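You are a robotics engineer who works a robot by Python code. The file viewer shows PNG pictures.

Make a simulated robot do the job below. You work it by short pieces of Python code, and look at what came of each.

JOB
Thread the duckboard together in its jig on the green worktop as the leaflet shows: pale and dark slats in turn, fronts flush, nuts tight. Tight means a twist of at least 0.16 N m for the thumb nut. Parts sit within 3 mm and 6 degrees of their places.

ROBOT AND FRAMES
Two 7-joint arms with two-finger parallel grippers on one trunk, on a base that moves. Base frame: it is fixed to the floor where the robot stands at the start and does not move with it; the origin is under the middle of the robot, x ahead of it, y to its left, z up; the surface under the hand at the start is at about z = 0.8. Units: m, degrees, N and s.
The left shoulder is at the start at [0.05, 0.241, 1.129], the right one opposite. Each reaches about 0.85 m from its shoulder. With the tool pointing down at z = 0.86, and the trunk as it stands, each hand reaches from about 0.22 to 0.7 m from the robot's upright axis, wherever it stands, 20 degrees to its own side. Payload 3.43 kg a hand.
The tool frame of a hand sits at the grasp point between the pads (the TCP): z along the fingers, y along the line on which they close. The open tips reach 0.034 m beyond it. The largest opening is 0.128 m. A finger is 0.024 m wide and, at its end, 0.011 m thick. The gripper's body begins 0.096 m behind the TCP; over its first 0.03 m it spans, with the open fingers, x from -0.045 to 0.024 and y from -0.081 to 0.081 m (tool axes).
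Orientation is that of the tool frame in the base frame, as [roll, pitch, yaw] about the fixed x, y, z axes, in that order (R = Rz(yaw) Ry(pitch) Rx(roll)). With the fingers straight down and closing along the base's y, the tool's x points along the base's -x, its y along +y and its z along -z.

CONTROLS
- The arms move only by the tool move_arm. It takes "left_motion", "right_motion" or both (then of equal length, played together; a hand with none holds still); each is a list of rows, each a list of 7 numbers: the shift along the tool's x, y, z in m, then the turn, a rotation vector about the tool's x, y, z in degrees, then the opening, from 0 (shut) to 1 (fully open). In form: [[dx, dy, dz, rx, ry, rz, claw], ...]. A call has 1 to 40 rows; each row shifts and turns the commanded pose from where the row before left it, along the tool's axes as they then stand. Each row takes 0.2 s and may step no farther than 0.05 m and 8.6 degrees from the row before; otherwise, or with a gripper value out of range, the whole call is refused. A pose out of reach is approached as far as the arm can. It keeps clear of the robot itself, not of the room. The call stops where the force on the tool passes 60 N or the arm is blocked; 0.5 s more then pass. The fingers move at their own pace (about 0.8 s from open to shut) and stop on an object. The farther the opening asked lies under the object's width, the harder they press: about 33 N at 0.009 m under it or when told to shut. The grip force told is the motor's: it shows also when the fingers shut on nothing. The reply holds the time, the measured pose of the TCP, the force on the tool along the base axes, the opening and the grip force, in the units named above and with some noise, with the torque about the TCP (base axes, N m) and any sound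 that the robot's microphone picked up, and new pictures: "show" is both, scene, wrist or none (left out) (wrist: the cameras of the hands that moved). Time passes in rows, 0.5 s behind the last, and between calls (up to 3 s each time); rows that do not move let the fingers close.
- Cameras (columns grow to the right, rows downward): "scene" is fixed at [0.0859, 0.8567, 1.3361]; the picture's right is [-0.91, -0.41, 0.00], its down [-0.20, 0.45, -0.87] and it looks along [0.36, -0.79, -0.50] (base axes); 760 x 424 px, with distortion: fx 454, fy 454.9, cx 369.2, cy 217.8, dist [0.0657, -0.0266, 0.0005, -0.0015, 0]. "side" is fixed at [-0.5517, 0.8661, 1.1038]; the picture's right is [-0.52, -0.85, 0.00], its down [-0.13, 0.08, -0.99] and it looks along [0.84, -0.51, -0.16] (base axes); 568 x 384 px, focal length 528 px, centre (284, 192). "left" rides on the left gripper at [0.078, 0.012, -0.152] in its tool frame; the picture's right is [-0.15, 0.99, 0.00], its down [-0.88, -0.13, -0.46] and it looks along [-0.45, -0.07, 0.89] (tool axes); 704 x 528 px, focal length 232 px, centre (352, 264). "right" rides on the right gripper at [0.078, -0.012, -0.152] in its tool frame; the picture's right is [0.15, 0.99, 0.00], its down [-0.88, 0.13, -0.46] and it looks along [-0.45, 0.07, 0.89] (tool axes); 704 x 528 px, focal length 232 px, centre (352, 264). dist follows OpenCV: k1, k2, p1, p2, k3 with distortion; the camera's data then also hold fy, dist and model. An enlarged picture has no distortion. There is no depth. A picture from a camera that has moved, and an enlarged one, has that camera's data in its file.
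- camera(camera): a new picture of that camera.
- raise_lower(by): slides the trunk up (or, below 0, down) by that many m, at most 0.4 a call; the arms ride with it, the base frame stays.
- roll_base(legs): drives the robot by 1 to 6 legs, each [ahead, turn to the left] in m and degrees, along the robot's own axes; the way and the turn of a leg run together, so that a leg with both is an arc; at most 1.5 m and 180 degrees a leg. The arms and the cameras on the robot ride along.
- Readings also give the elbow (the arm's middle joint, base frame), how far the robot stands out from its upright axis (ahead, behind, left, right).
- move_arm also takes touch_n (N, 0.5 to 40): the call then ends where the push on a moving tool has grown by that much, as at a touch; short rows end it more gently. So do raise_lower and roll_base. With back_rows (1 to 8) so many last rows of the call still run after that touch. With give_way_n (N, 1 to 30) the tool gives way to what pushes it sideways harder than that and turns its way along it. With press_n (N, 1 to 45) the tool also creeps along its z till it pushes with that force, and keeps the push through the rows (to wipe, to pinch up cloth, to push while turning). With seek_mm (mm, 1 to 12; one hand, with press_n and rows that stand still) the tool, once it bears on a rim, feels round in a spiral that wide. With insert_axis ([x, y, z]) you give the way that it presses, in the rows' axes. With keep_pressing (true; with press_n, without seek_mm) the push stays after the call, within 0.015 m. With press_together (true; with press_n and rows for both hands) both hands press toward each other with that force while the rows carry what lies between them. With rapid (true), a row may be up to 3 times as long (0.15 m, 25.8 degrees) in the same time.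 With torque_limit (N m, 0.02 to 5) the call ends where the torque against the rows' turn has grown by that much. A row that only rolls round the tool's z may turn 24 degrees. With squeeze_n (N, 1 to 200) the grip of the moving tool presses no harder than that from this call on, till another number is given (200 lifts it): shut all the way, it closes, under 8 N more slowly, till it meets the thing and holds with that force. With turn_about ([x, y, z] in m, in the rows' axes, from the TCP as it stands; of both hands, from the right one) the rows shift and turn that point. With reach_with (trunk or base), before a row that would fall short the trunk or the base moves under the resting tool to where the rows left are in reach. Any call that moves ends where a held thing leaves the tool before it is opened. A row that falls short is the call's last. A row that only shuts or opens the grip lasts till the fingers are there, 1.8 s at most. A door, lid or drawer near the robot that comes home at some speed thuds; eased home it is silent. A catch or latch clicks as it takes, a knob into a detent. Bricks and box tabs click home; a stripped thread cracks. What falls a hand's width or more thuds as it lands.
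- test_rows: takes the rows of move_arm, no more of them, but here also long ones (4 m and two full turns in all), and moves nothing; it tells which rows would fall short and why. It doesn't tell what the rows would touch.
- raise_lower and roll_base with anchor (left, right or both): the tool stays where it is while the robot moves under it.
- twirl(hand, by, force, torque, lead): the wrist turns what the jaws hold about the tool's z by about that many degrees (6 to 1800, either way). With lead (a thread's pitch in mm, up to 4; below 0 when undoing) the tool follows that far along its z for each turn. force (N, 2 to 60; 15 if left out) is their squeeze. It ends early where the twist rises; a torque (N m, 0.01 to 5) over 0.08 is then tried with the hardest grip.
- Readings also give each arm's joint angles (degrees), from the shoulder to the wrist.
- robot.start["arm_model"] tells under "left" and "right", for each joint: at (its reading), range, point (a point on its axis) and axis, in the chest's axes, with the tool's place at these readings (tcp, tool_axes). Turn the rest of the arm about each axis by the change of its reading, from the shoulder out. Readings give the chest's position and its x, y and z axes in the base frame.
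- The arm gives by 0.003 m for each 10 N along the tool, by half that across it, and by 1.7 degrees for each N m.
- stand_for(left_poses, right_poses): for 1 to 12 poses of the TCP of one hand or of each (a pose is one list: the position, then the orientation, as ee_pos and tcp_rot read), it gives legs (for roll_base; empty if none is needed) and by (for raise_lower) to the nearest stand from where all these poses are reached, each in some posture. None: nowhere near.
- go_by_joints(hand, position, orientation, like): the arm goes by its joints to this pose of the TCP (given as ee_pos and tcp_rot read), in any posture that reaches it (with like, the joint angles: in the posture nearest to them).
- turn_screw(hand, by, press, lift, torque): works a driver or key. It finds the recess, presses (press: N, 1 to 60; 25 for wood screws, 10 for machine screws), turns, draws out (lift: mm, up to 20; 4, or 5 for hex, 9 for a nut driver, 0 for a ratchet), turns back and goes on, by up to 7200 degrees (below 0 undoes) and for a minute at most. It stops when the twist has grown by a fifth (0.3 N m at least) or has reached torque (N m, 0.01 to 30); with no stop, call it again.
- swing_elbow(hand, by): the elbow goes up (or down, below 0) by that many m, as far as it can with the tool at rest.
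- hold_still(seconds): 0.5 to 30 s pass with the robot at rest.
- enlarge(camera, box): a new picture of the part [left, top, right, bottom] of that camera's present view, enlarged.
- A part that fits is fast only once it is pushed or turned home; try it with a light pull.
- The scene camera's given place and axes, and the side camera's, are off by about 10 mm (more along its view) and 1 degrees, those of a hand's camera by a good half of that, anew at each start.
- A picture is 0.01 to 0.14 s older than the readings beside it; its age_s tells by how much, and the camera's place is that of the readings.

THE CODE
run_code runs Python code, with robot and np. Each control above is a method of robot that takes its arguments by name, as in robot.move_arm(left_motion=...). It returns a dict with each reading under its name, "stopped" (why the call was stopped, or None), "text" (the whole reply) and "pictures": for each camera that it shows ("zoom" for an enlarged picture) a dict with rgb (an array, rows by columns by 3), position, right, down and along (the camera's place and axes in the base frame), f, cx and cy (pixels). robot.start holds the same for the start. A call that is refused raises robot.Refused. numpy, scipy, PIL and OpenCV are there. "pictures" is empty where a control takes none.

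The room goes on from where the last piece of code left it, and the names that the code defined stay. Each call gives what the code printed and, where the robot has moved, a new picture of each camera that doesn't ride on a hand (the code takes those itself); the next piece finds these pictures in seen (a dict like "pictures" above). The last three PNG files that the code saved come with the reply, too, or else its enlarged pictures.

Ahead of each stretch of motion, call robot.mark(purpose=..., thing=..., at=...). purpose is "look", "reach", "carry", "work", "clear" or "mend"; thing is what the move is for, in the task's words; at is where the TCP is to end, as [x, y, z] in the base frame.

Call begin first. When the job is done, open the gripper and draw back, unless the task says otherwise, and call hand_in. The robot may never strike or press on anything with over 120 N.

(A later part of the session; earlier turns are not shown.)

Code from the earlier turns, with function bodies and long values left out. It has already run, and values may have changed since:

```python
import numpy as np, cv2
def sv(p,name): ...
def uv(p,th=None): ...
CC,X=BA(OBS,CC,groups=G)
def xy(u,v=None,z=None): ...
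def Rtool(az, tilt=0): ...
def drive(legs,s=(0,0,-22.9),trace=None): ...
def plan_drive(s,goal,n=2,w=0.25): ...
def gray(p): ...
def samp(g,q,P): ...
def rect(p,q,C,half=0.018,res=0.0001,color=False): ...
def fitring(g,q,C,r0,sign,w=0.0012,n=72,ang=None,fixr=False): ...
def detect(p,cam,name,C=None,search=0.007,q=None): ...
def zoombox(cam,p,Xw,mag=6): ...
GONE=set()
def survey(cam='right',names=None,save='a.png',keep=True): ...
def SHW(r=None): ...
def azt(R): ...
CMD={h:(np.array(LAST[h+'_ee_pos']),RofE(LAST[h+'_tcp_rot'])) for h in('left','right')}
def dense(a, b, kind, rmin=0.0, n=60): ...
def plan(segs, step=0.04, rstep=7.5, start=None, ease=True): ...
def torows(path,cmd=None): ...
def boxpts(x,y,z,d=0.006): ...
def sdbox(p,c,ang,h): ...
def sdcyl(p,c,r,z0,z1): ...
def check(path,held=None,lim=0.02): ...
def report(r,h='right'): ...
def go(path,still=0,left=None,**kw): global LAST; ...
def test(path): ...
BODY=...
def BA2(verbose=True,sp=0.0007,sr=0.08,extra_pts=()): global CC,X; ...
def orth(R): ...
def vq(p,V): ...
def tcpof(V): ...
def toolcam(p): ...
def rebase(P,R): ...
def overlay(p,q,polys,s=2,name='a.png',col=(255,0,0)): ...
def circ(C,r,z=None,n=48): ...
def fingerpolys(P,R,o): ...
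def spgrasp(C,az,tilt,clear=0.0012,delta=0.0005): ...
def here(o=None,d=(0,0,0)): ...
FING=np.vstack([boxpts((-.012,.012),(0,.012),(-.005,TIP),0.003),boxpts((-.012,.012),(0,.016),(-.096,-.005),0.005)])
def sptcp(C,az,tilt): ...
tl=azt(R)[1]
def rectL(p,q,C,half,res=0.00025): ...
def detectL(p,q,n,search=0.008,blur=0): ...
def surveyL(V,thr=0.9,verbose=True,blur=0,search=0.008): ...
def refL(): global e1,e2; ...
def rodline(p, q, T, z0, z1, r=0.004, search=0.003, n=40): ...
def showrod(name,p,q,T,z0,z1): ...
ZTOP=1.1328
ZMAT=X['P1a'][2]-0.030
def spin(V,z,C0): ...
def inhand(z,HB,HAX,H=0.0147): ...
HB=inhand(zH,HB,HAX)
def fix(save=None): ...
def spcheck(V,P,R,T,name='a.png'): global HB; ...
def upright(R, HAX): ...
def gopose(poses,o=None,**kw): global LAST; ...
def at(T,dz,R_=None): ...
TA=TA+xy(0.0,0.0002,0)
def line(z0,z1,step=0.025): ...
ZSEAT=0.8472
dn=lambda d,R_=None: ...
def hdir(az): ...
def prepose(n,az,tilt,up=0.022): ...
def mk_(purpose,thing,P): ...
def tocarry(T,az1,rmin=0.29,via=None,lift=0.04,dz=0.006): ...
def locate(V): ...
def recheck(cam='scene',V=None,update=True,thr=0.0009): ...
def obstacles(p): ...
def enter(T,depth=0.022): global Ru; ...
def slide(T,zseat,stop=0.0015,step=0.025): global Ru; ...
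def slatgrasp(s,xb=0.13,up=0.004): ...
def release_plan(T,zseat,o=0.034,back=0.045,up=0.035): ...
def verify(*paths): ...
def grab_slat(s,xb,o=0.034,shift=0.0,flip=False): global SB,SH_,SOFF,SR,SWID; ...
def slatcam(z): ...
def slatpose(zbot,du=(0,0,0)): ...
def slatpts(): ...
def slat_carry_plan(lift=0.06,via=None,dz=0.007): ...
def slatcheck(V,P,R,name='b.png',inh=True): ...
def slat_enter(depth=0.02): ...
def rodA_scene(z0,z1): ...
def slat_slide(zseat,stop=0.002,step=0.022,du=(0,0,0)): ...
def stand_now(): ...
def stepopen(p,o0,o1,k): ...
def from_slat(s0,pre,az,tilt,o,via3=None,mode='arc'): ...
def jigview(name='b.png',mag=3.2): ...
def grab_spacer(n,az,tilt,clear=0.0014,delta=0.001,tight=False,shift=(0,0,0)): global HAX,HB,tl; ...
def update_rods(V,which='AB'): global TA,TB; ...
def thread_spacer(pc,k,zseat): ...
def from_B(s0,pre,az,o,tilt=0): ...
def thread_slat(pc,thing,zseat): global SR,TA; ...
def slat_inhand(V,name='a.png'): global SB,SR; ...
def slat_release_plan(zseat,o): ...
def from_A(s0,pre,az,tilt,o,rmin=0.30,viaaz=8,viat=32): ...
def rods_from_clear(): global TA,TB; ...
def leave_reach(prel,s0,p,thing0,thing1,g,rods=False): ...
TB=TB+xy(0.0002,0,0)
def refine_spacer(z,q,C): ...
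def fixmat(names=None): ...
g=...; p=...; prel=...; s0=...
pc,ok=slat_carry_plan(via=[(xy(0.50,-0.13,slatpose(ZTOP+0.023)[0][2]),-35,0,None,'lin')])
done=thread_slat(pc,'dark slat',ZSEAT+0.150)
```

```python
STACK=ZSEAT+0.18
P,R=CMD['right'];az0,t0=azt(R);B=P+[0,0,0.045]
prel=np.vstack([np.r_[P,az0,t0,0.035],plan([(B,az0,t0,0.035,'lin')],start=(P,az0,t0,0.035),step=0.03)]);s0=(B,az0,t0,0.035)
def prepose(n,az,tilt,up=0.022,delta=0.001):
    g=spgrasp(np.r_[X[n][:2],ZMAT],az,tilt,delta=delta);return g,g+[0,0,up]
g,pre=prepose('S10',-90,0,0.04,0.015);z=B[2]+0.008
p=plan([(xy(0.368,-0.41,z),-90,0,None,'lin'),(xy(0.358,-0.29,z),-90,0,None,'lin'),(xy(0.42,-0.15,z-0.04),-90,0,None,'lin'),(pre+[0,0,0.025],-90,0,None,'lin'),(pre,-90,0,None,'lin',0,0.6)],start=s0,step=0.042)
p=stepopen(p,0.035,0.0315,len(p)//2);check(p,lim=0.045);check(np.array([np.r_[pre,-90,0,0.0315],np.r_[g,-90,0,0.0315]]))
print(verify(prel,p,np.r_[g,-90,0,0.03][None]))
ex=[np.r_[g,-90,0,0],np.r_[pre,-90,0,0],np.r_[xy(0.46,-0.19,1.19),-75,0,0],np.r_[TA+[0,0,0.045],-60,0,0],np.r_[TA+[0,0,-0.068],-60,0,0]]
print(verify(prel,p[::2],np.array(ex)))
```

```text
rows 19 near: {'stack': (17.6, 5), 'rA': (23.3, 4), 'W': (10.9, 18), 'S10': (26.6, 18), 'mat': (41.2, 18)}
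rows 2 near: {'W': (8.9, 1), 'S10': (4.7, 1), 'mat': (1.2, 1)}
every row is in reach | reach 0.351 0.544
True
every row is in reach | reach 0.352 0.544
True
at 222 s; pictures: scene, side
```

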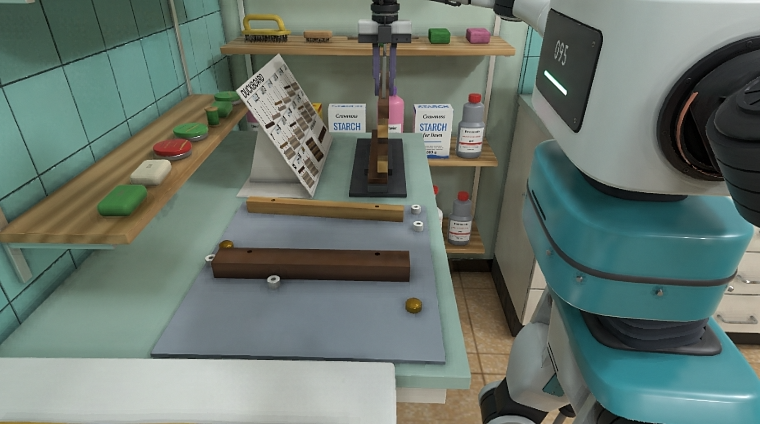

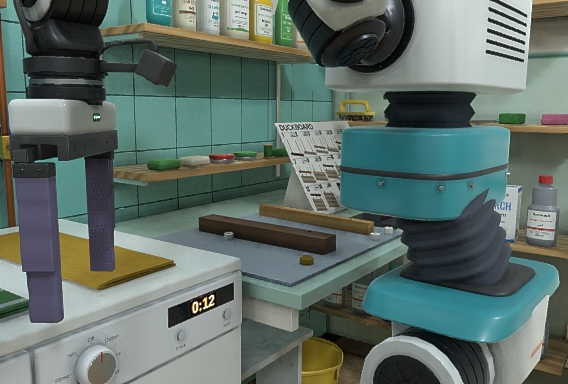

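```python
p=plan([(xy(0.366,-0.41,z+0.003),-90,0,None,'lin'),(xy(0.356,-0.28,z+0.003),-90,0,None,'lin'),(xy(0.42,-0.14,z-0.035),-90,0,None,'lin'),(pre+[0,0,0.025],-90,0,None,'lin'),(pre,-90,0,None,'lin',0,0.6)],start=s0,step=0.042)
p=stepopen(p,0.035,0.0315,len(p)//2)
V=leave_reach(prel,s0,p,'dark slat','spacer',g)
if grab_spacer('S10',-90,0,clear=0.0019,delta=0.015):
    recheck();pc,ok=tocarry(TA+xy(0.001,0,0),-70,lift=0.06,dz=0.008,via=[(sptcp(xy(0.47,-0.19,1.165),-78,tl),-78,tl,None,'lin')])
```

```text
rows 19 near: {'stack': (24.5, 6), 'rA': (25.3, 3), 'W': (10.9, 18), 'S10': (26.6, 18)}
every row is in reach | reach 0.348 0.535
t 223.4 stop None | tcp [ 0.4193 -0.4333  1.0831] err mm [-2.1 -2.  -1.2] rot [ 0.53 -0.   -0.28] F [ 0.4 -0.5 -0.2] M [ 0.01 -0.03  0.02] open 0.0352 0.0
   q [129.8, 79.6, -118.2, 66.5, -88.4, 102.9, 71.8] elbow [ 0.1498 -0.3217  1.2522] chest z 1.2116
   TEXT ["right joints allow a turn about the tool's z of: [100.0, -240.0]"]
t 227.7 stop None | tcp [0.6184 0.1191 0.8854] err mm [ 2.1 -2.7  2.1] rot [ 0.4  0.1 -0.4] F [-0.5 -0.1  0.8] M [ 0.02 -0.03  0.01] open 0.0315 0.0
   q [91.1, 11.3, -111.0, 65.0, -79.6, 71.6, 138.2] elbow [ 0.4108 -0.0825  1.2124] chest z 1.212
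   TEXT ["right joints allow a turn about the tool's z of: [30.0, -310.0]"]
['S10', 'S12', 'Wa']
locate n 3 [1.7  0.36 1.18] [-0.048 -0.006  0.007] rms 1.22
rebase [ 3.08 -0.8   2.01] [ 0.21  0.11 -0.34]
rows 4 near: {'S10': (4.7, 2), 'W': (8.9, 0), 'mat': (1.9, 3)}
t 229.2 stop None | tcp [0.6159 0.1207 0.8448] err mm [-0.4 -1.1  0.8] rot [0.3 0.  0.1] F [0. 0. 0.] M [-0.02 -0.   -0.01] open 0.0208 32.9
   q [86.9, 10.1, -112.4, 62.6, -81.6, 68.1, 137.3] elbow [ 0.4137 -0.075   1.1891] chest z 1.212
   TEXT ["right joints allow a turn about the tool's z of: [30.0, -310.0]"]
['Wa']
locate n 1 [ 0.25 -0.02 -0.34] [ 0.004 -0.013  0.004] rms 0.02
rebase [-1.   -0.79 -0.77] [0.3  0.03 0.1 ]
moved by [-0.67  0.13  0.  ] ok 0.7916666666666666 corner over mat 1.2
in-hand shift -0.4 0.0 score 1.91
HB [ 0.0027 -0.0003  0.0361]
{'S1': [-0.0, -0.0], 'S2': [0.1, 0.1], 'P1a': [0.0, 0.0], 'Wa': [-0.1, 0.2]}
rows 19 near: {'W': (6.8, 1), 'rA': (11.1, 18)}
every row is in reach
reach 0.435 0.537
at 229 s; pictures: scene, side, b.png, a.png
```

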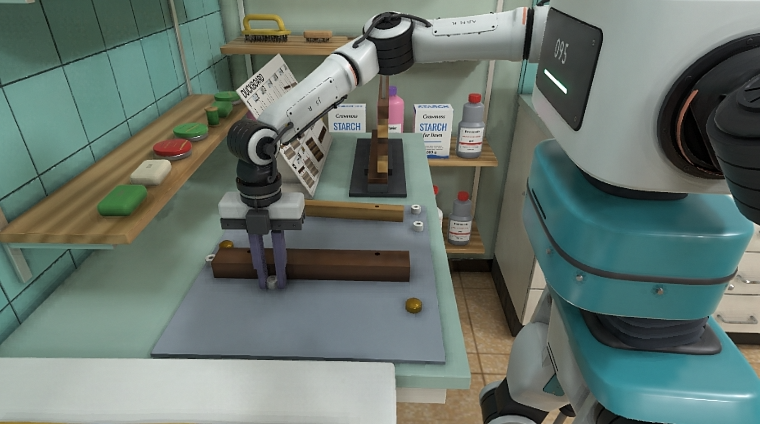

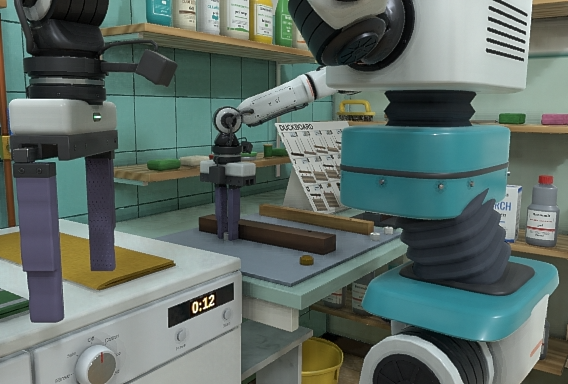

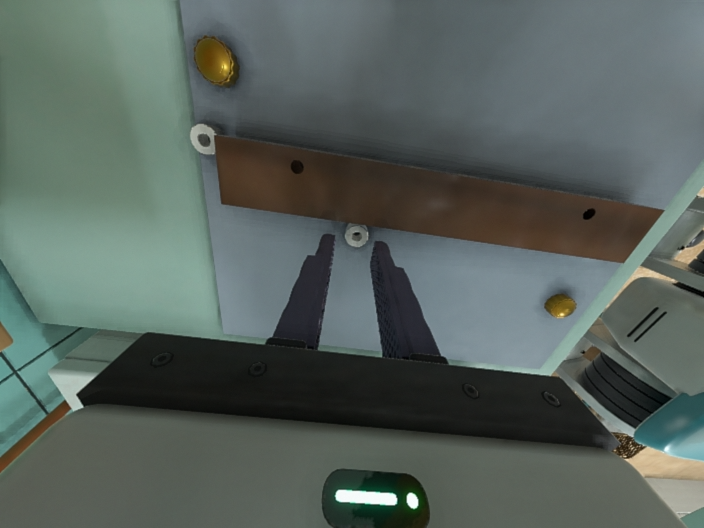

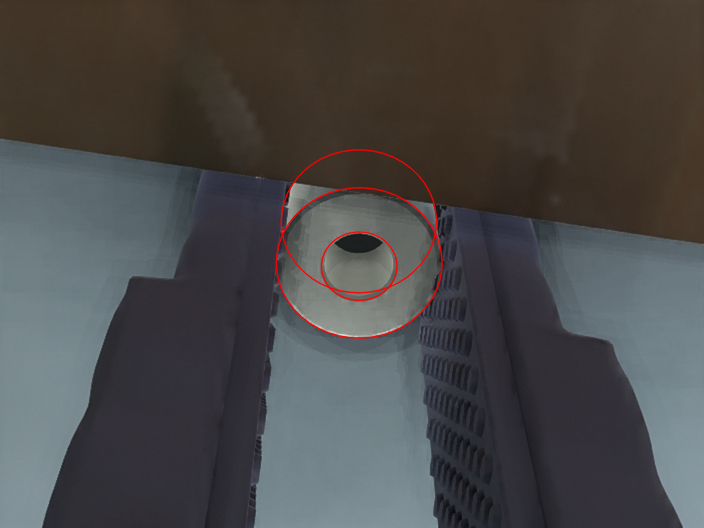

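```python
import inspect
print({k:np.round(uv(v),4) if np.ndim(v)==1 and len(v)==3 else v for k,v in X.items()})
print(GONE,STACK,tl,HB)
```

```text
{'D1a': array([ 0.4357, -0.0614,  0.8372]), 'D1b': array([ 0.6751, -0.0785,  0.8372]), 'D2a': array([ 0.3925, -0.0064,  0.8372]), 'D2b': array([ 0.6325, -0.0029,  0.8372]), 'N1': array([0.3673, 0.1725, 0.8175]), 'N2': array([0.7355, 0.0037, 0.8174]), 'P1a': array([ 0.4344, -0.1294,  0.8371]), 'P1b': array([ 0.6733, -0.1528,  0.8371]), 'P2a': array([0.4575, 0.1596, 0.8372]), 'P2b': array([0.6975, 0.1562, 0.8372]), 'P3a': array([0.4565, 0.2279, 0.8371]), 'P3b': array([0.6965, 0.2251, 0.8372]), 'S1': array([ 0.3453, -0.1575,  0.8218]), 'S10': array([0.6163, 0.1188, 0.8218]), 'S11': array([0.7453, 0.1219, 0.8219]), 'S12': array([0.749 , 0.0555, 0.8219]), 'S2': array([ 0.344 , -0.0819,  0.8218]), 'S3': array([0.3425, 0.0923, 0.8218]), 'S4': array([0.3646, 0.2201, 0.8219]), 'S5': array([0.4202, 0.2665, 0.8219]), 'S6': array([0.4587, 0.2648, 0.8218]), 'S7': array([0.5127, 0.2669, 0.8218]), 'S8': array([0.5515, 0.2642, 0.8218]), 'S9': array([0.6018, 0.2611, 0.8218]), 'Wa': array([0.4309, 0.0646, 0.8422]), 'Wb': array([0.6708, 0.0627, 0.8422]), 'jig1': array([ 0.3629, -0.2403,  0.8107]), 'jig2': array([ 0.3642, -0.6253,  0.8108]), 'leafBR': array([ 0.585 , -0.6434,  0.8043]), 'leafTL': array([ 0.7468, -0.2348,  1.0638]), 'leafTR': array([ 0.7371, -0.6573,  1.0635]), 'mat1': array([ 0.3219, -0.1901,  0.8065]), 'mat2': array([0.3277, 0.2856, 0.8052]), 'rA': array([ 0.4222, -0.3182,  0.847 ]), 'rB': array([ 0.4206, -0.5582,  0.847 ]), 'shelf': array([0.8178, 0.1756, 0.948 ]), 'tab1': array([ 0.2937, -0.7136,  0.7989]), 'lpp': array([0.4509, 0.2599, 1.1017]), 'lpm': array([0.4013, 0.1419, 1.1017]), 'lmp': array([0.473 , 0.2506, 1.1017]),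 'lmm': array([0.4234, 0.1326, 1.1017]), 'rpp': array([ 0.3128, -0.    ,  1.091 ]), 'rpm': array([ 0.263 , -0.1179,  1.091 ]), 'rmp': array([ 0.335 , -0.0094,  1.091 ]), 'rmm': array([ 0.2851, -0.1273,  1.091 ]), 'L00': array([ 0.7211, -0.2873,  1.0249]), 'L01': array([ 0.6642, -0.2867,  0.9265]), 'L02': array([ 0.6216, -0.2823,  0.8524]), 'L03': array([ 0.6058, -0.2885,  0.8254]), 'L10': array([ 0.7199, -0.379 ,  1.026 ]), 'L11': array([ 0.6748, -0.383 ,  0.948 ]), 'L12': array([ 0.6295, -0.372 ,  0.869 ]), 'L13': array([ 0.5981, -0.3725,  0.8149]), 'L20': array([ 0.7185, -0.4905,  1.0272]), 'L21': array([ 0.6737, -0.4898,  0.9495]), 'L22': array([ 0.6251, -0.481 ,  0.8651]), 'L23': array([ 0.5975, -0.4817,  0.8174]), 'L30': array([ 0.7174, -0.5859,  1.0282]), 'L31': array([ 0.6726, -0.5873,  0.9509]), 'L32': array([ 0.6275, -0.5889,  0.8729]), 'L33': array([ 0.6046, -0.6153,  0.834 ])}
{'S10', 'S5', 'S6', 'P2', 'P3', 'S11', 'S4', 'D1', 'S3', 'S7', 'S9', 'S8', 'D2'} 1.0272 -0.29735512906210987 [ 0.0027 -0.0003  0.0361]
at 229 s; pictures: none, as the robot has not moved
```

```python
ps=robot.camera(camera='scene')['pictures']['scene'];sv(ps,'a.png')
pr=robot.camera(camera='right')['pictures']['right'];sv(pr,'b.png')
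```

```text
at 229 s; pictures: a.png, b.png
```

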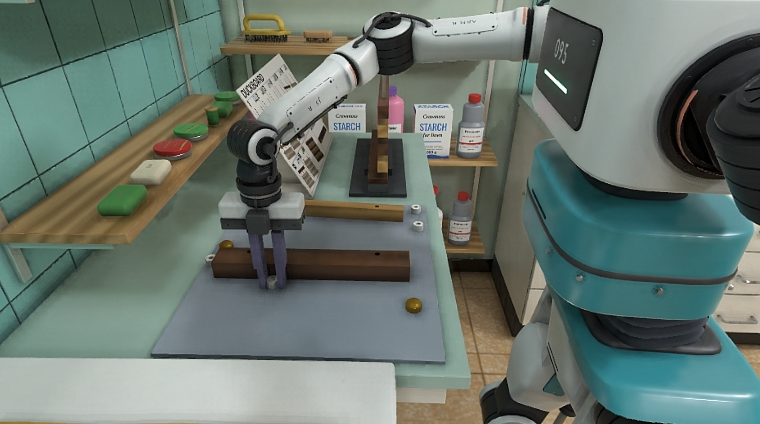

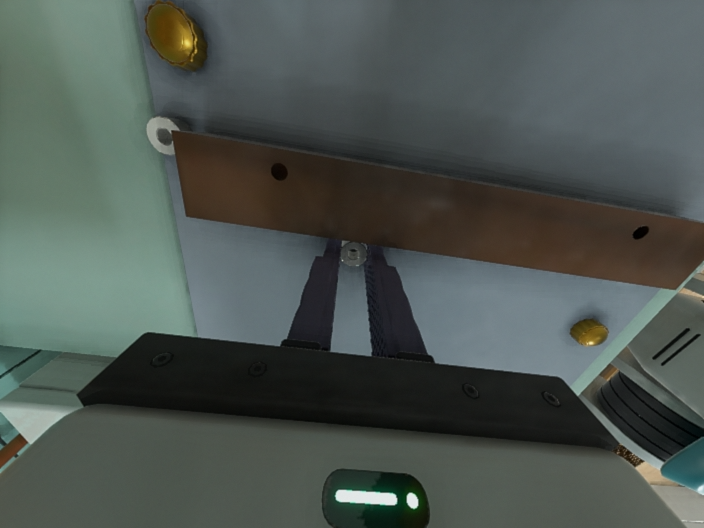

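```python
pc,ok=tocarry(TA+xy(0.001,0,0),-70,lift=0.08,dz=0.008,via=[(sptcp(xy(0.47,-0.19,1.165),-78,tl),-78,tl,None,'lin')])
sp_pts=np.vstack([HB+np.array([0.011*np.cos(a),0.011*np.sin(a),dz]) for a in np.linspace(0,2*np.pi,12,endpoint=False) for dz in(0,-0.015)])
check(pc,sp_pts,lim=0.03)
for w in pc: print(np.round(uv(w[:3]),3),np.round(w[3:5],1))
```

```text
rows 19 near: {'W': (8.2, 1), 'rA': (11.1, 18)}
every row is in reach
reach 0.437 0.537
rows 19 near: {'W': (6.7, 1), 'mat': (19.7, 0), 'rA': (10.0, 18)}
[0.615 0.121 0.863] [-89.9  -0.3]
[0.615 0.121 0.902] [-89.9  -0.3]
[0.609 0.107 0.935] [-89.4  -0.3]
[0.596 0.08  0.96 ] [-88.3  -0.3]
[0.583 0.052 0.985] [-87.2  -0.3]
[0.57  0.025 1.01 ] [-86.2  -0.3]
[ 0.557 -0.003  1.035] [-85.1  -0.3]
[ 0.543 -0.031  1.06 ] [-84.   -0.3]
[ 0.53  -0.059  1.085] [-83.   -0.3]
[ 0.517 -0.086  1.11 ] [-81.9  -0.3]
[ 0.504 -0.114  1.135] [-80.8  -0.3]
[ 0.491 -0.142  1.16 ] [-79.8  -0.3]
[ 0.478 -0.169  1.185] [-78.7  -0.3]
[ 0.467 -0.201  1.199] [-77.1  -0.3]
[ 0.456 -0.239  1.199] [-74.8  -0.3]
[ 0.442 -0.276  1.198] [-72.5  -0.3]
[ 0.427 -0.307  1.195] [-70.6  -0.3]
[ 0.422 -0.316  1.183] [-70.   -0.3]
[ 0.422 -0.316  1.177] [-70.   -0.3]
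at 229 s; pictures: scene, side
```

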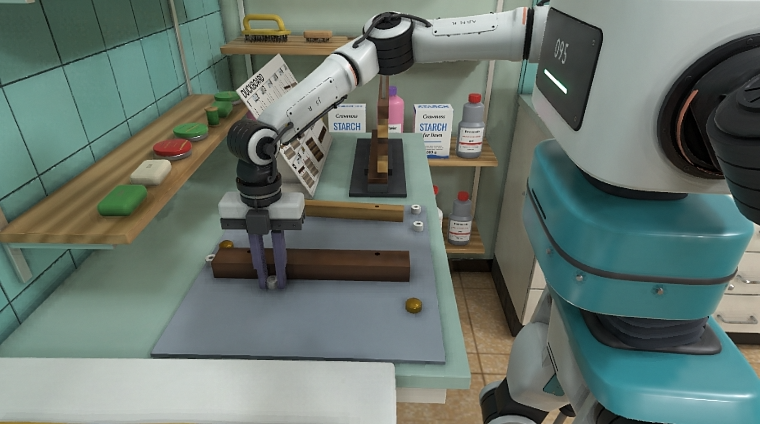

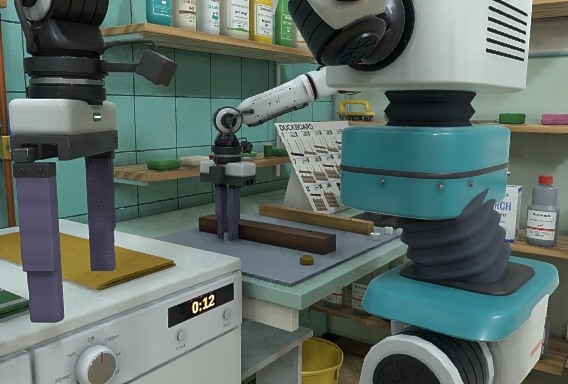

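```python
print(thread_spacer(pc,0,ZSEAT+0.18))
```

```text
t 233.5 stop None | tcp [ 0.4213 -0.3155  1.1788] err mm [-0.8  0.4  1.9] rot [-0.18 -0.38 -0.2 ] F [ 0.2 -0.6 -0.6] M [-0.   -0.03  0.01] open 0.0208 33.0
   q [146.9, 74.8, -122.0, 84.1, -78.7, 114.5, 73.9] elbow [ 0.1475 -0.3123  1.286 ] chest z 1.2107
   TEXT ["right joints allow a turn about the tool's z of: [100.0, -240.0]"]
locate n 11 [2.45 1.46 0.95] [-0.046 -0.124 -0.029] rms 0.6
rebase [0.33 0.37 1.81] [-0.28 -0.32 -0.17]
A scene 1.06 1.112 off 0.01 dir [ 1.     -0.0008  0.    ] w 8.14 q 35.6
A hand 1.0321999999999998 1.08 off 0.33 dir [-0.8686 -0.4954  0.    ] w 7.94 q 8.5
rods shift [-0.03  0.   -0.53] [ 0.4222 -0.3187  1.1328] [ 0.4206 -0.5587  1.1328]
in-hand shift 0.1 -0.1 score 1.96
spacer - tip mm [1.61 0.85 9.82] axis [-0.34  0.28]
rod 1.0 1.08 off -0.02 dir [-0.8668 -0.4987  0.    ] w 7.96 q 9.8
t 235.4 stop None | tcp [ 0.4199 -0.317   1.1471] err mm [-1.2 -0.3  0.2] rot [ 0.26  0.17 -0.03] F [0.6 0.2 0.3] M [0.   0.03 0.  ] open 0.0208 33.2
   q [144.5, 78.0, -122.5, 87.3, -80.0, 111.9, 74.4] elbow [ 0.1425 -0.3188  1.2675] chest z 1.2107
   TEXT ["right joints allow a turn about the tool's z of: [100.0, -240.0]"]
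locate n 12 [1.19 1.08 0.34] [0.043 0.02  0.006] rms 0.53
rebase [-0.55  0.27  0.31] [0.21 0.13 0.  ]
in-hand shift -0.1 0.0 score 1.7
spacer - tip mm [ -0.6    0.31 -21.71] axis [ 0.13 -0.21]
rod 1.0 1.08 off 0.01 dir [-0.8771 -0.4804  0.    ] w 7.94 q 6.4
rows 5 near: {'rA': (6.6, 0), 'stack': (2.6, 4)}
t 236.8 stop None | tcp [ 0.4216 -0.3164  1.0638] err mm [ 0.6  0.1 -1. ] rot [-0.31  0.29 -0.13] F [ 1.2 -1.5 -0.4] M [0.01 0.02 0.  ] open 0.0208 32.5
   q [136.8, 84.2, -124.4, 94.3, -84.7, 102.2, 75.5] elbow [ 0.1265 -0.3244  1.2385] chest z 1.2107
   TEXT ["right joints allow a turn about the tool's z of: [90.0, -240.0]"]
locate n 8 [1.1  0.14 0.38] [-0.007 -0.089 -0.114] rms 0.59
rebase [-0.2  -0.21  0.19] [-0.29  0.15 -0.03]
in-hand shift 0.1 0.1 score 1.98
spacer - tip mm [-0.42 -0.33  1.7 ] axis [0.15 0.29]
rod 1.0 1.08 off -0.1 dir [-0.8726 -0.4884  0.    ] w 7.92 q 4.7
gap 0.0016956783501820283
True
at 237 s; pictures: scene, side, a.png, b.png
```

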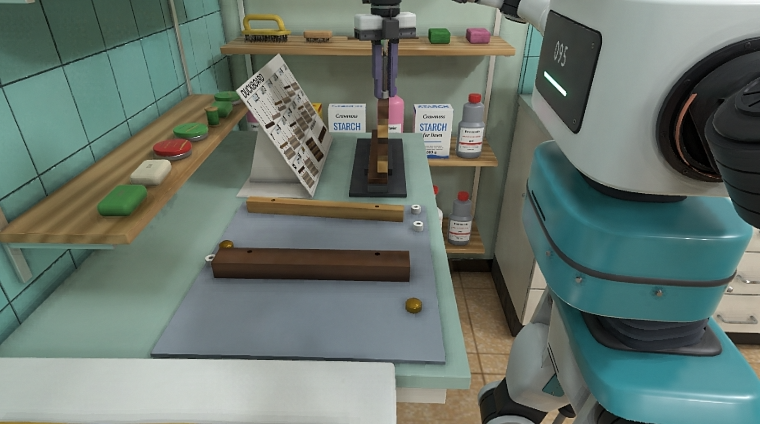

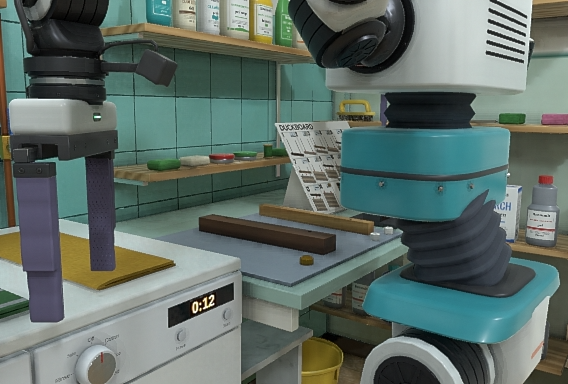

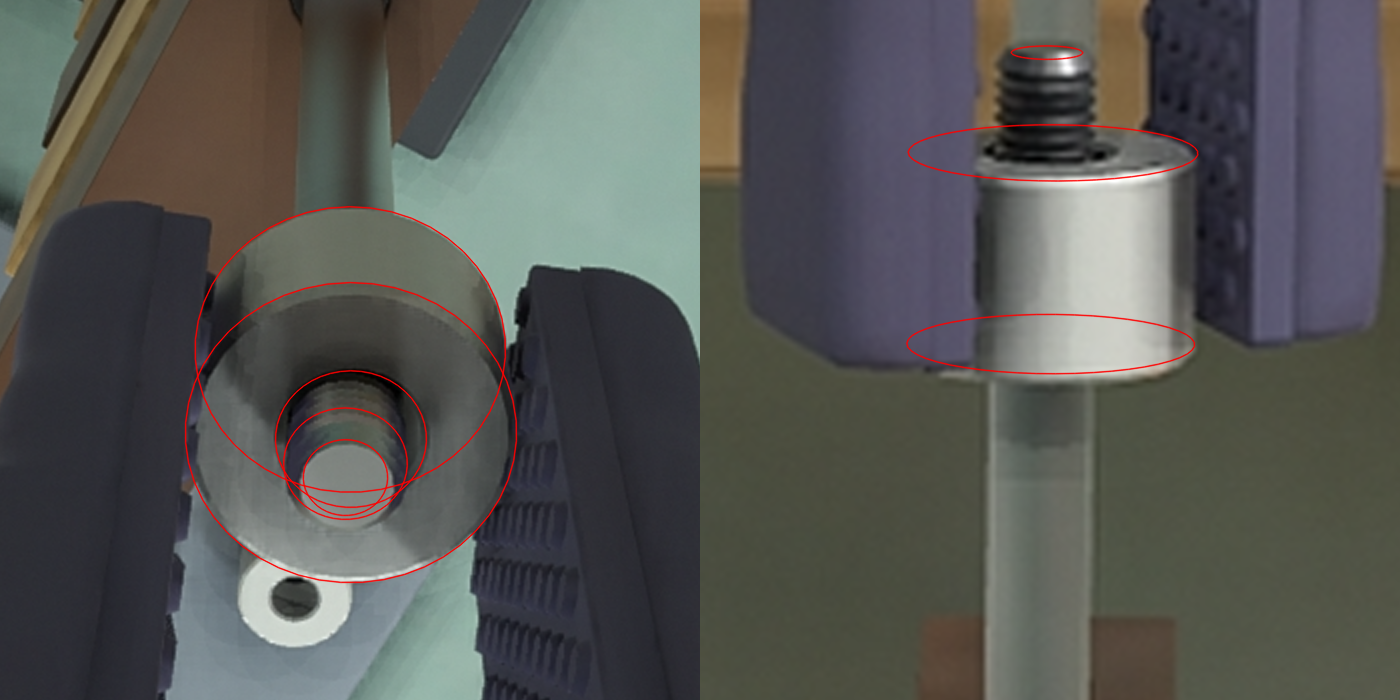

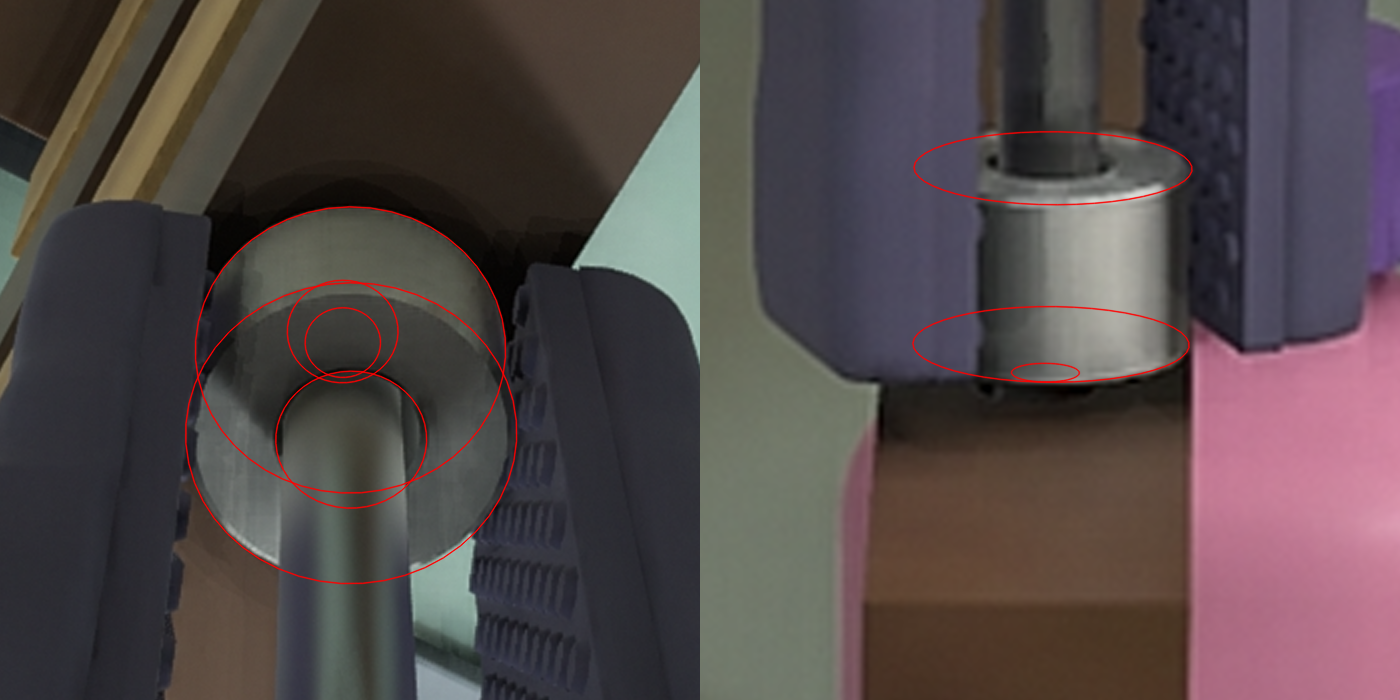

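```python
recheck()
print(uv(X['S12']),uv(X['Wb']),uv(SHW()))
print(FING.min(0),FING.max(0),BODY.min(0),BODY.max(0))
for tilt in (16,18,20):
  for az in (0,-5,-10):
    g=spgrasp(np.r_[X['S12'][:2],ZMAT],az,tilt,clear=0.0019,delta=0.002)
    print(tilt,az,'reach',round(np.linalg.norm(g-0.236*Rtool(az,tilt)[:,2]-SHW()),3),end=' ')
    GONE.add('S12');check(np.array([np.r_[g+[0,0,0.03],az,tilt,0.034],np.r_[g,az,tilt,0.034],np.r_[g,az,tilt,0.022]]),lim=0.03);GONE.discard('S12')
```

```text
{'S1': [-0.0, 0.0], 'S2': [0.1, 0.1], 'P1a': [0.0, 0.1], 'P1b': [-0.0, 0.0], 'Wa': [-0.1, 0.2], 'Wb': [0.0, -0.0]}
[0.749  0.0555 0.8219] [0.6708 0.0627 0.8422] [ 0.1076 -0.0145  1.2107]
[-0.012  0.    -0.096] [0.012 0.016 0.035] [-0.045 -0.083 -0.28 ] [ 0.107  0.083 -0.096]
16 0 reach 0.597 rows 3 near: {'N2': (10.2, 1), 'W': (6.2, 1), 'mat': (1.9, 1), 'shelf': (23.6, 1)}
16 -5 reach 0.598 rows 3 near: {'N2': (10.3, 1), 'W': (7.0, 2), 'mat': (1.9, 1), 'shelf': (23.1, 1)}
16 -10 reach 0.599 rows 3 near: {'N2': (10.7, 1), 'W': (5.7, 2), 'mat': (1.9, 1), 'shelf': (22.8, 1)}
18 0 reach 0.588 rows 3 near: {'N2': (10.0, 1), 'W': (4.9, 1), 'mat': (1.9, 1), 'shelf': (28.3, 1)}
18 -5 reach 0.589 rows 3 near: {'N2': (10.2, 1), 'W': (5.9, 2), 'mat': (1.9, 1), 'shelf': (27.2, 1)}
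18 -10 reach 0.591 rows 3 near: {'N2': (10.7, 1), 'W': (4.6, 2), 'mat': (1.9, 1), 'shelf': (26.5, 1)}
20 0 reach 0.58 rows 3 near: {'N2': (9.8, 1), 'W': (3.7, 1), 'mat': (1.9, 1)}
20 -5 reach 0.581 rows 3 near: {'N2': (10.2, 1), 'W': (4.7, 2), 'mat': (1.9, 1)}
20 -10 reach 0.583 rows 3 near: {'N2': (10.7, 1), 'W': (3.5, 2), 'mat': (1.9, 1)}
at 237 s; pictures: 2048_zoom.png, 2049_zoom.png, 2050_zoom.png
```

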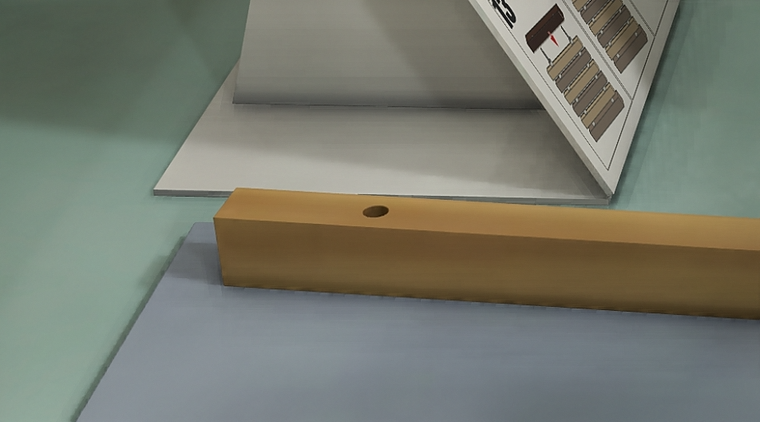

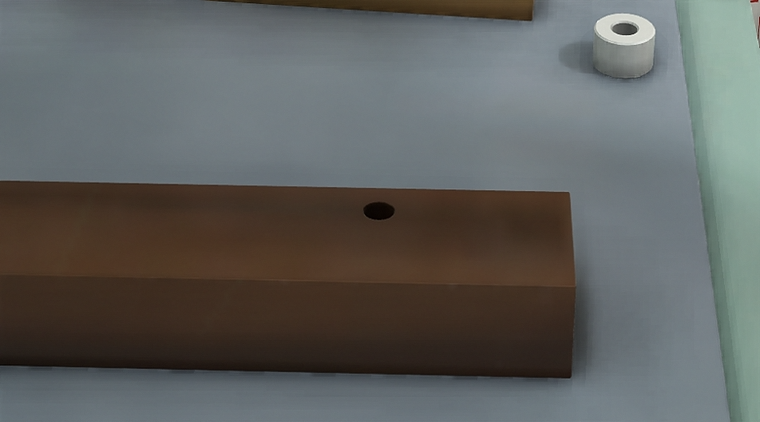

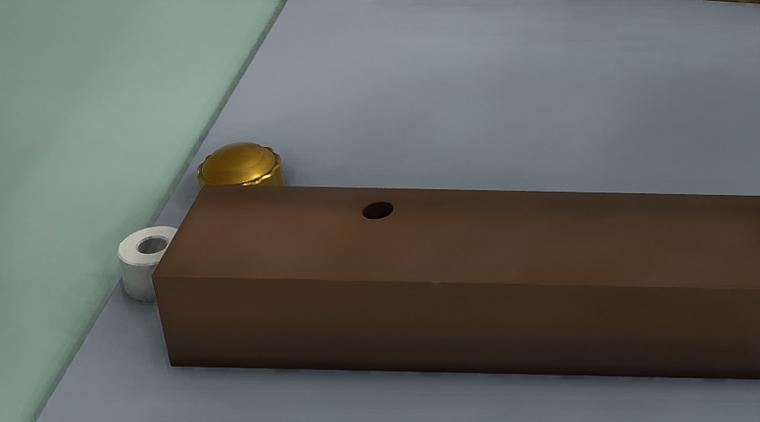

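```python
prel,s0=release_plan(TA,ZSEAT+0.18,back=0.05,up=0.02)
check(prel,lim=0.03)
az,tilt=-4,18
g,pre=prepose('S12',az,tilt,up=0.024,delta=0.002)
p=plan([(xy(0.50,-0.17,1.06),-52,6,None,'lin'),(pre+xy(-0.02,-0.01,0.055),az-3,tilt,None,'lin'),(pre+[0,0,0.02],az,tilt,None,'lin'),(pre,az,tilt,None,'lin',0,0.6)],start=s0,step=0.042,rstep=7.8)
check(p,lim=0.05);print(verify(prel,p))
for w in np.vstack([prel,p]): print(np.round(uv(w[:3]),3),np.round(w[3:6],3))
```

```text
rows 5 near: {'rA': (6.3, 0), 'stack': (1.4, 0)}
rows 15 near: {'rA': (43.8, 0), 'stack': (13.4, 1), 'W': (13.4, 14), 'S12': (11.9, 14), 'N2': (13.3, 14), 'mat': (25.2, 14), 'shelf': (49.5, 14)}
every row is in reach | reach 0.402 0.584
True
[ 0.421 -0.317  1.064] [-70.195  -0.079   0.   ]
[ 0.421 -0.317  1.064] [-70.195  -0.079   0.034]
[ 0.416 -0.304  1.069] [-70.195  -0.079   0.034]
[ 0.407 -0.28   1.079] [-70.195  -0.079   0.034]
[ 0.404 -0.27   1.084] [-70.195  -0.079   0.034]
[ 0.418 -0.255  1.08 ] [-67.601   0.788   0.034]
[ 0.445 -0.227  1.074] [-62.411   2.522   0.034]
[ 0.472 -0.199  1.067] [-57.222   4.255   0.034]
[ 0.5   -0.171  1.058] [-52.016   5.928   0.034]
[ 0.527 -0.145  1.044] [-46.755   7.399   0.034]
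[ 0.553 -0.12   1.028] [-41.476   8.806   0.034]
[ 0.58  -0.094  1.012] [-36.198  10.214   0.034]
[ 0.607 -0.069  0.996] [-30.919  11.622   0.034]
[ 0.633 -0.044  0.981] [-25.641  13.029   0.034]
[ 0.66  -0.018  0.965] [-20.362  14.437   0.034]
[0.687 0.007 0.949] [-15.084  15.844   0.034]
[0.713 0.032 0.932] [-9.848 17.227  0.034]
[0.736 0.05  0.908] [-5.749 17.96   0.034]
[0.747 0.055 0.879] [-4.105 18.     0.034]
[0.748 0.056 0.869] [-4.    18.     0.034]
at 237 s; pictures: scene, side
```

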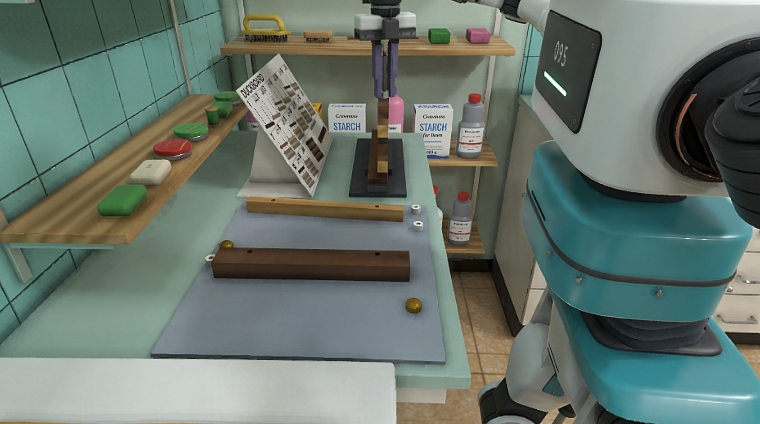

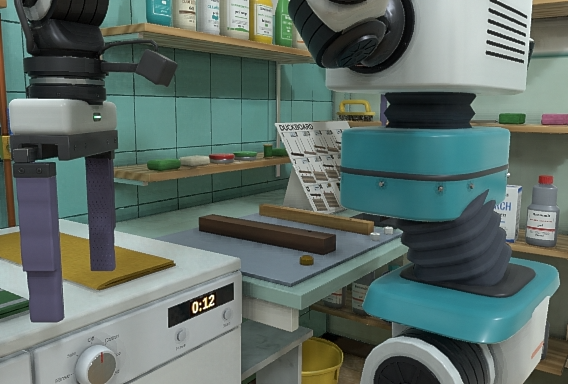

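```python
V=leave_reach(prel,s0,p,'spacer','spacer',g)
z=zoombox('right',V['p0'],X['S12']);d=detect(z,'right','S12',q=vq(z,V),search=0.004);print(np.round(uv(d['C']-X['S12'])*1000,2),d['ok'],d['sc'],d['dd'])
P,R=CMD['right']
e=X['Wb']-X['Wa'];e[2]=0;e/=np.linalg.norm(e);m=np.cross([0,0,1.],e)
Wc=[X['Wb']+e*0.06-m*0.0125,X['Wb']+e*0.06+m*0.0375]
overlay(z,vq(z,V),[circ(X['S12'],.011),np.array([Wc[0]-e*0.05,Wc[0],Wc[1],Wc[1]-e*0.05])],1,'a.png')
jigview('c.png')
```

```text
rows 15 near: {'stack': (13.4, 1), 'W': (13.4, 14), 'S12': (11.9, 14), 'N2': (13.3, 14), 'mat': (25.2, 14)}
every row is in reach | reach 0.402 0.584
t 238.8 stop None | tcp [ 0.402  -0.2706  1.0836] err mm [-1.9 -1.  -0. ] rot [-0.19 -0.28 -0.1 ] F [-0.1  0.9 -0.2] M [ 0.01 -0.02 -0.02] open 0.0337 0.1
   q [138.5, 86.5, -120.4, 105.2, -82.6, 106.4, 85.3] elbow [ 0.1171 -0.3257  1.2324] chest z 1.2107
   TEXT ["right joints allow a turn about the tool's z of: [80.0, -250.0]"]
t 242.4 stop None | tcp [0.7456 0.0562 0.8721] err mm [-1.9  0.5  2.8] rot [ 0.37 -0.23  0.12] F [-0.4  0.3  0.2] M [-0.02 -0.03  0.02] open 0.0337 0.0
   q [86.9, 8.5, -114.0, 44.3, -85.8, 56.1, 39.0] elbow [ 0.4133 -0.0647  1.1883] chest z 1.2128
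   TEXT ["right joints allow a turn about the tool's z of: [130.0, -210.0]"]
['P1b', 'Wb']
locate n 2 [ 1.07  0.61 -1.05] [-0.016 -0.018 -0.079] rms 0.17
rebase [-1.82  0.71  1.48] [ 0.28 -0.21  0.12]
[ 0.73 -0.01  0.  ] 0.6388888888888888 0.7897586226463318 0.00043639995007240434
at 242 s; pictures: scene, side, b.png, a.png, c.png
```

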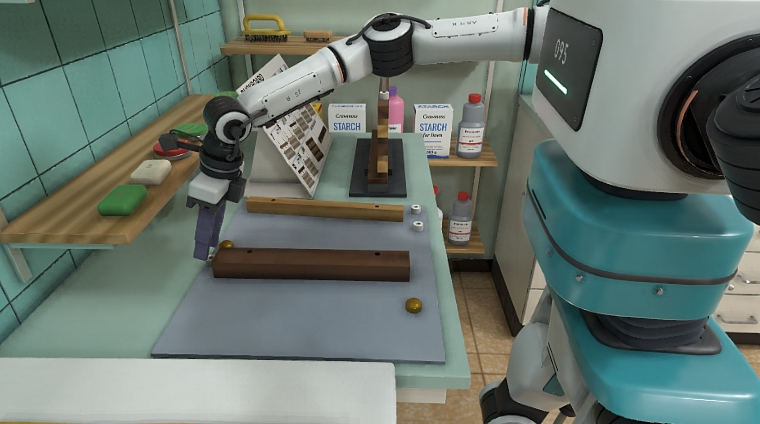

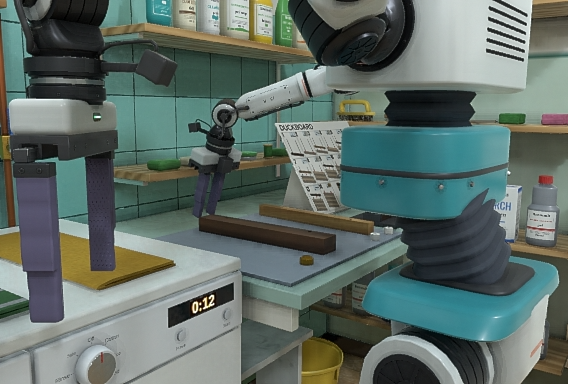

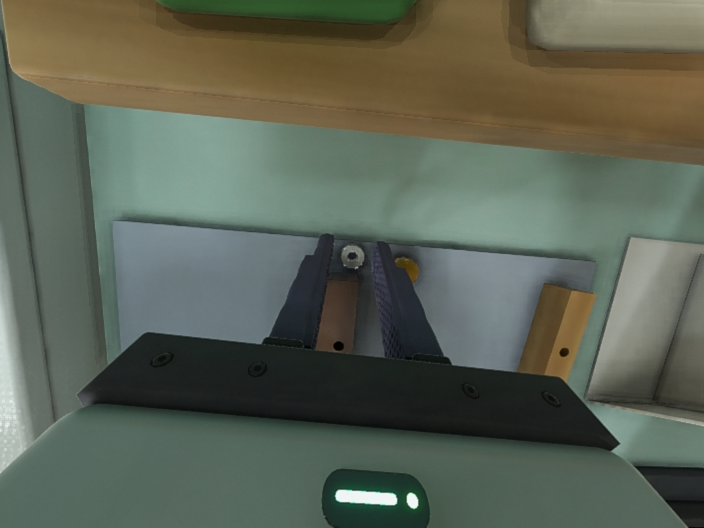

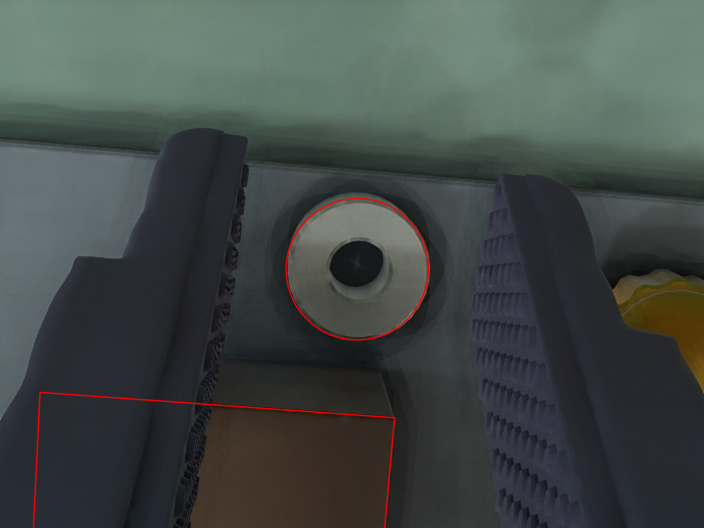

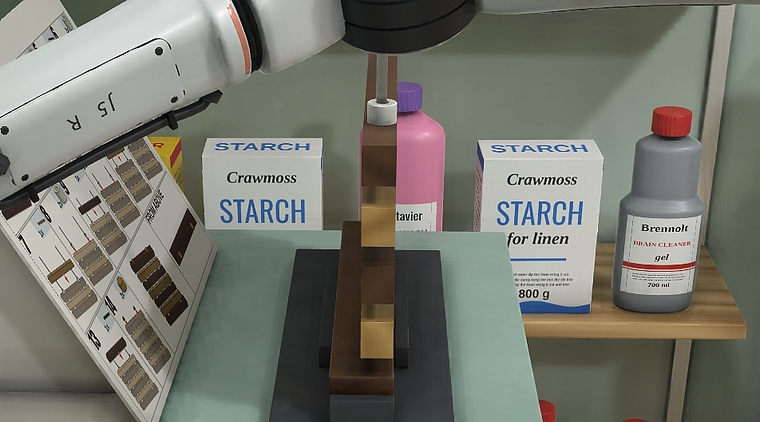

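```python
ok=grab_spacer('S12',-4,18,clear=0.0019,delta=0.0016,tight=True);print(ok,tl)
if ok:
    P,R=CMD['right']
    pc,ok=tocarry(TB,-55,lift=0.07,dz=0.008,via=[(sptcp(xy(0.60,-0.10,1.10),-20,tl),-20,tl,None,'lin'),(sptcp(xy(0.505,-0.33,1.19),-42,tl),-42,tl,None,'lin')])
    sp_pts=np.vstack([HB+R.T@np.array([0.011*np.cos(a),0.011*np.sin(a),dz]) for a in np.linspace(0,2*np.pi,12,endpoint=False) for dz in(0,0.015)])
    check(pc,sp_pts,lim=0.05)
    for w in pc: print(np.round(uv(w[:3]),3),np.round(w[3:5],1))
recheck()
```

```text
rows 4 near: {'S12': (6.0, 2), 'N2': (10.2, 3), 'W': (6.5, 3), 'mat': (1.9, 3)}
t 243.7 stop None | tcp [0.7469 0.0562 0.8468] err mm [-1.   0.6  0.8] rot [-0.28  0.02  0.01] F [ 0.4 -0.1  0.6] M [-0.    0.02  0.03] open 0.0337 0.2
   q [83.6, 6.1, -114.0, 38.9, -86.0, 54.7, 36.8] elbow [ 0.4154 -0.0512  1.1703] chest z 1.2128
   TEXT ["right joints allow a turn about the tool's z of: [130.0, -200.0]"]
t 244.5 stop None | tcp [0.7468 0.0562 0.8467] err mm [-1.1  0.6  0.7] rot [-0.28  0.02  0.01] F [-0.8  1.3  0.9] M [-0.04 -0.03  0.01] open 0.0208 33.6
   q [83.6, 6.1, -114.0, 39.0, -86.0, 54.7, 36.8] elbow [ 0.4154 -0.0512  1.1703] chest z 1.2128
   TEXT ["right joints allow a turn about the tool's z of: [130.0, -200.0]"]
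['P1b']
locate n 1 [-0.4   0.75 -0.76] [ 0.032 -0.01  -0.028] rms 0.06
rebase [-0.11 -1.45 -0.63] [-0.22 -0.21  0.03]
moved by [ 0.37 -0.75  0.  ] ok 0.4722222222222222 corner over mat 1.3
in-hand shift 0.9 0.5 score 2.08
HB [-0.0115 -0.0004  0.0365]
True 18.22348694139871
rows 25 near: {'N2': (16.0, 0), 'W': (12.0, 0), 'rB': (11.4, 24)}
every row is in reach
reach 0.45 0.586
rows 25 near: {'N2': (16.0, 0), 'W': (6.3, 1), 'shelf': (45.7, 0), 'mat': (19.7, 0), 'rB': (10.6, 24)}
[0.748 0.054 0.865] [-4.  18.2]
[0.746 0.053 0.904] [-4.1 18.2]
[0.734 0.04  0.936] [-5.4 18.2]
[0.715 0.02  0.964] [-7.5 18.2]
[0.696 0.001 0.993] [-9.5 18.2]
[ 0.677 -0.019  1.021] [-11.6  18.2]
[ 0.658 -0.039  1.05 ] [-13.6  18.2]
[ 0.64  -0.058  1.078] [-15.7  18.2]
[ 0.621 -0.078  1.106] [-17.7  18.2]
[ 0.602 -0.1    1.133] [-19.9  18.2]
[ 0.587 -0.13   1.15 ] [-22.9  18.2]
[ 0.573 -0.164  1.163] [-26.1  18.2]
[ 0.559 -0.199  1.177] [-29.4  18.2]
[ 0.545 -0.233  1.19 ] [-32.7  18.2]
[ 0.53  -0.267  1.204] [-36.   18.2]
[ 0.516 -0.301  1.217] [-39.3  18.2]
[ 0.505 -0.337  1.225] [-42.2  18.2]
[ 0.497 -0.375  1.222] [-44.6  18.2]
[ 0.488 -0.413  1.218] [-46.7  18.2]
[ 0.476 -0.45   1.213] [-48.8  18.2]
[ 0.461 -0.486  1.208] [-50.8  18.2]
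[ 0.443 -0.521  1.204] [-52.8  18.2]
[ 0.425 -0.55   1.198] [-54.5  18.2]
[ 0.42  -0.558  1.185] [-55.   18.2]
[ 0.42  -0.558  1.179] [-55.   18.2]
{'S1': [-0.0, 0.0], 'S2': [0.1, 0.1], 'P1a': [0.0, 0.0], 'P1b': [0.1, 0.0], 'Wa': [-0.1, 0.2], 'Wb': [-0.0, 0.0]}
at 245 s; pictures: scene, side, a.png
```

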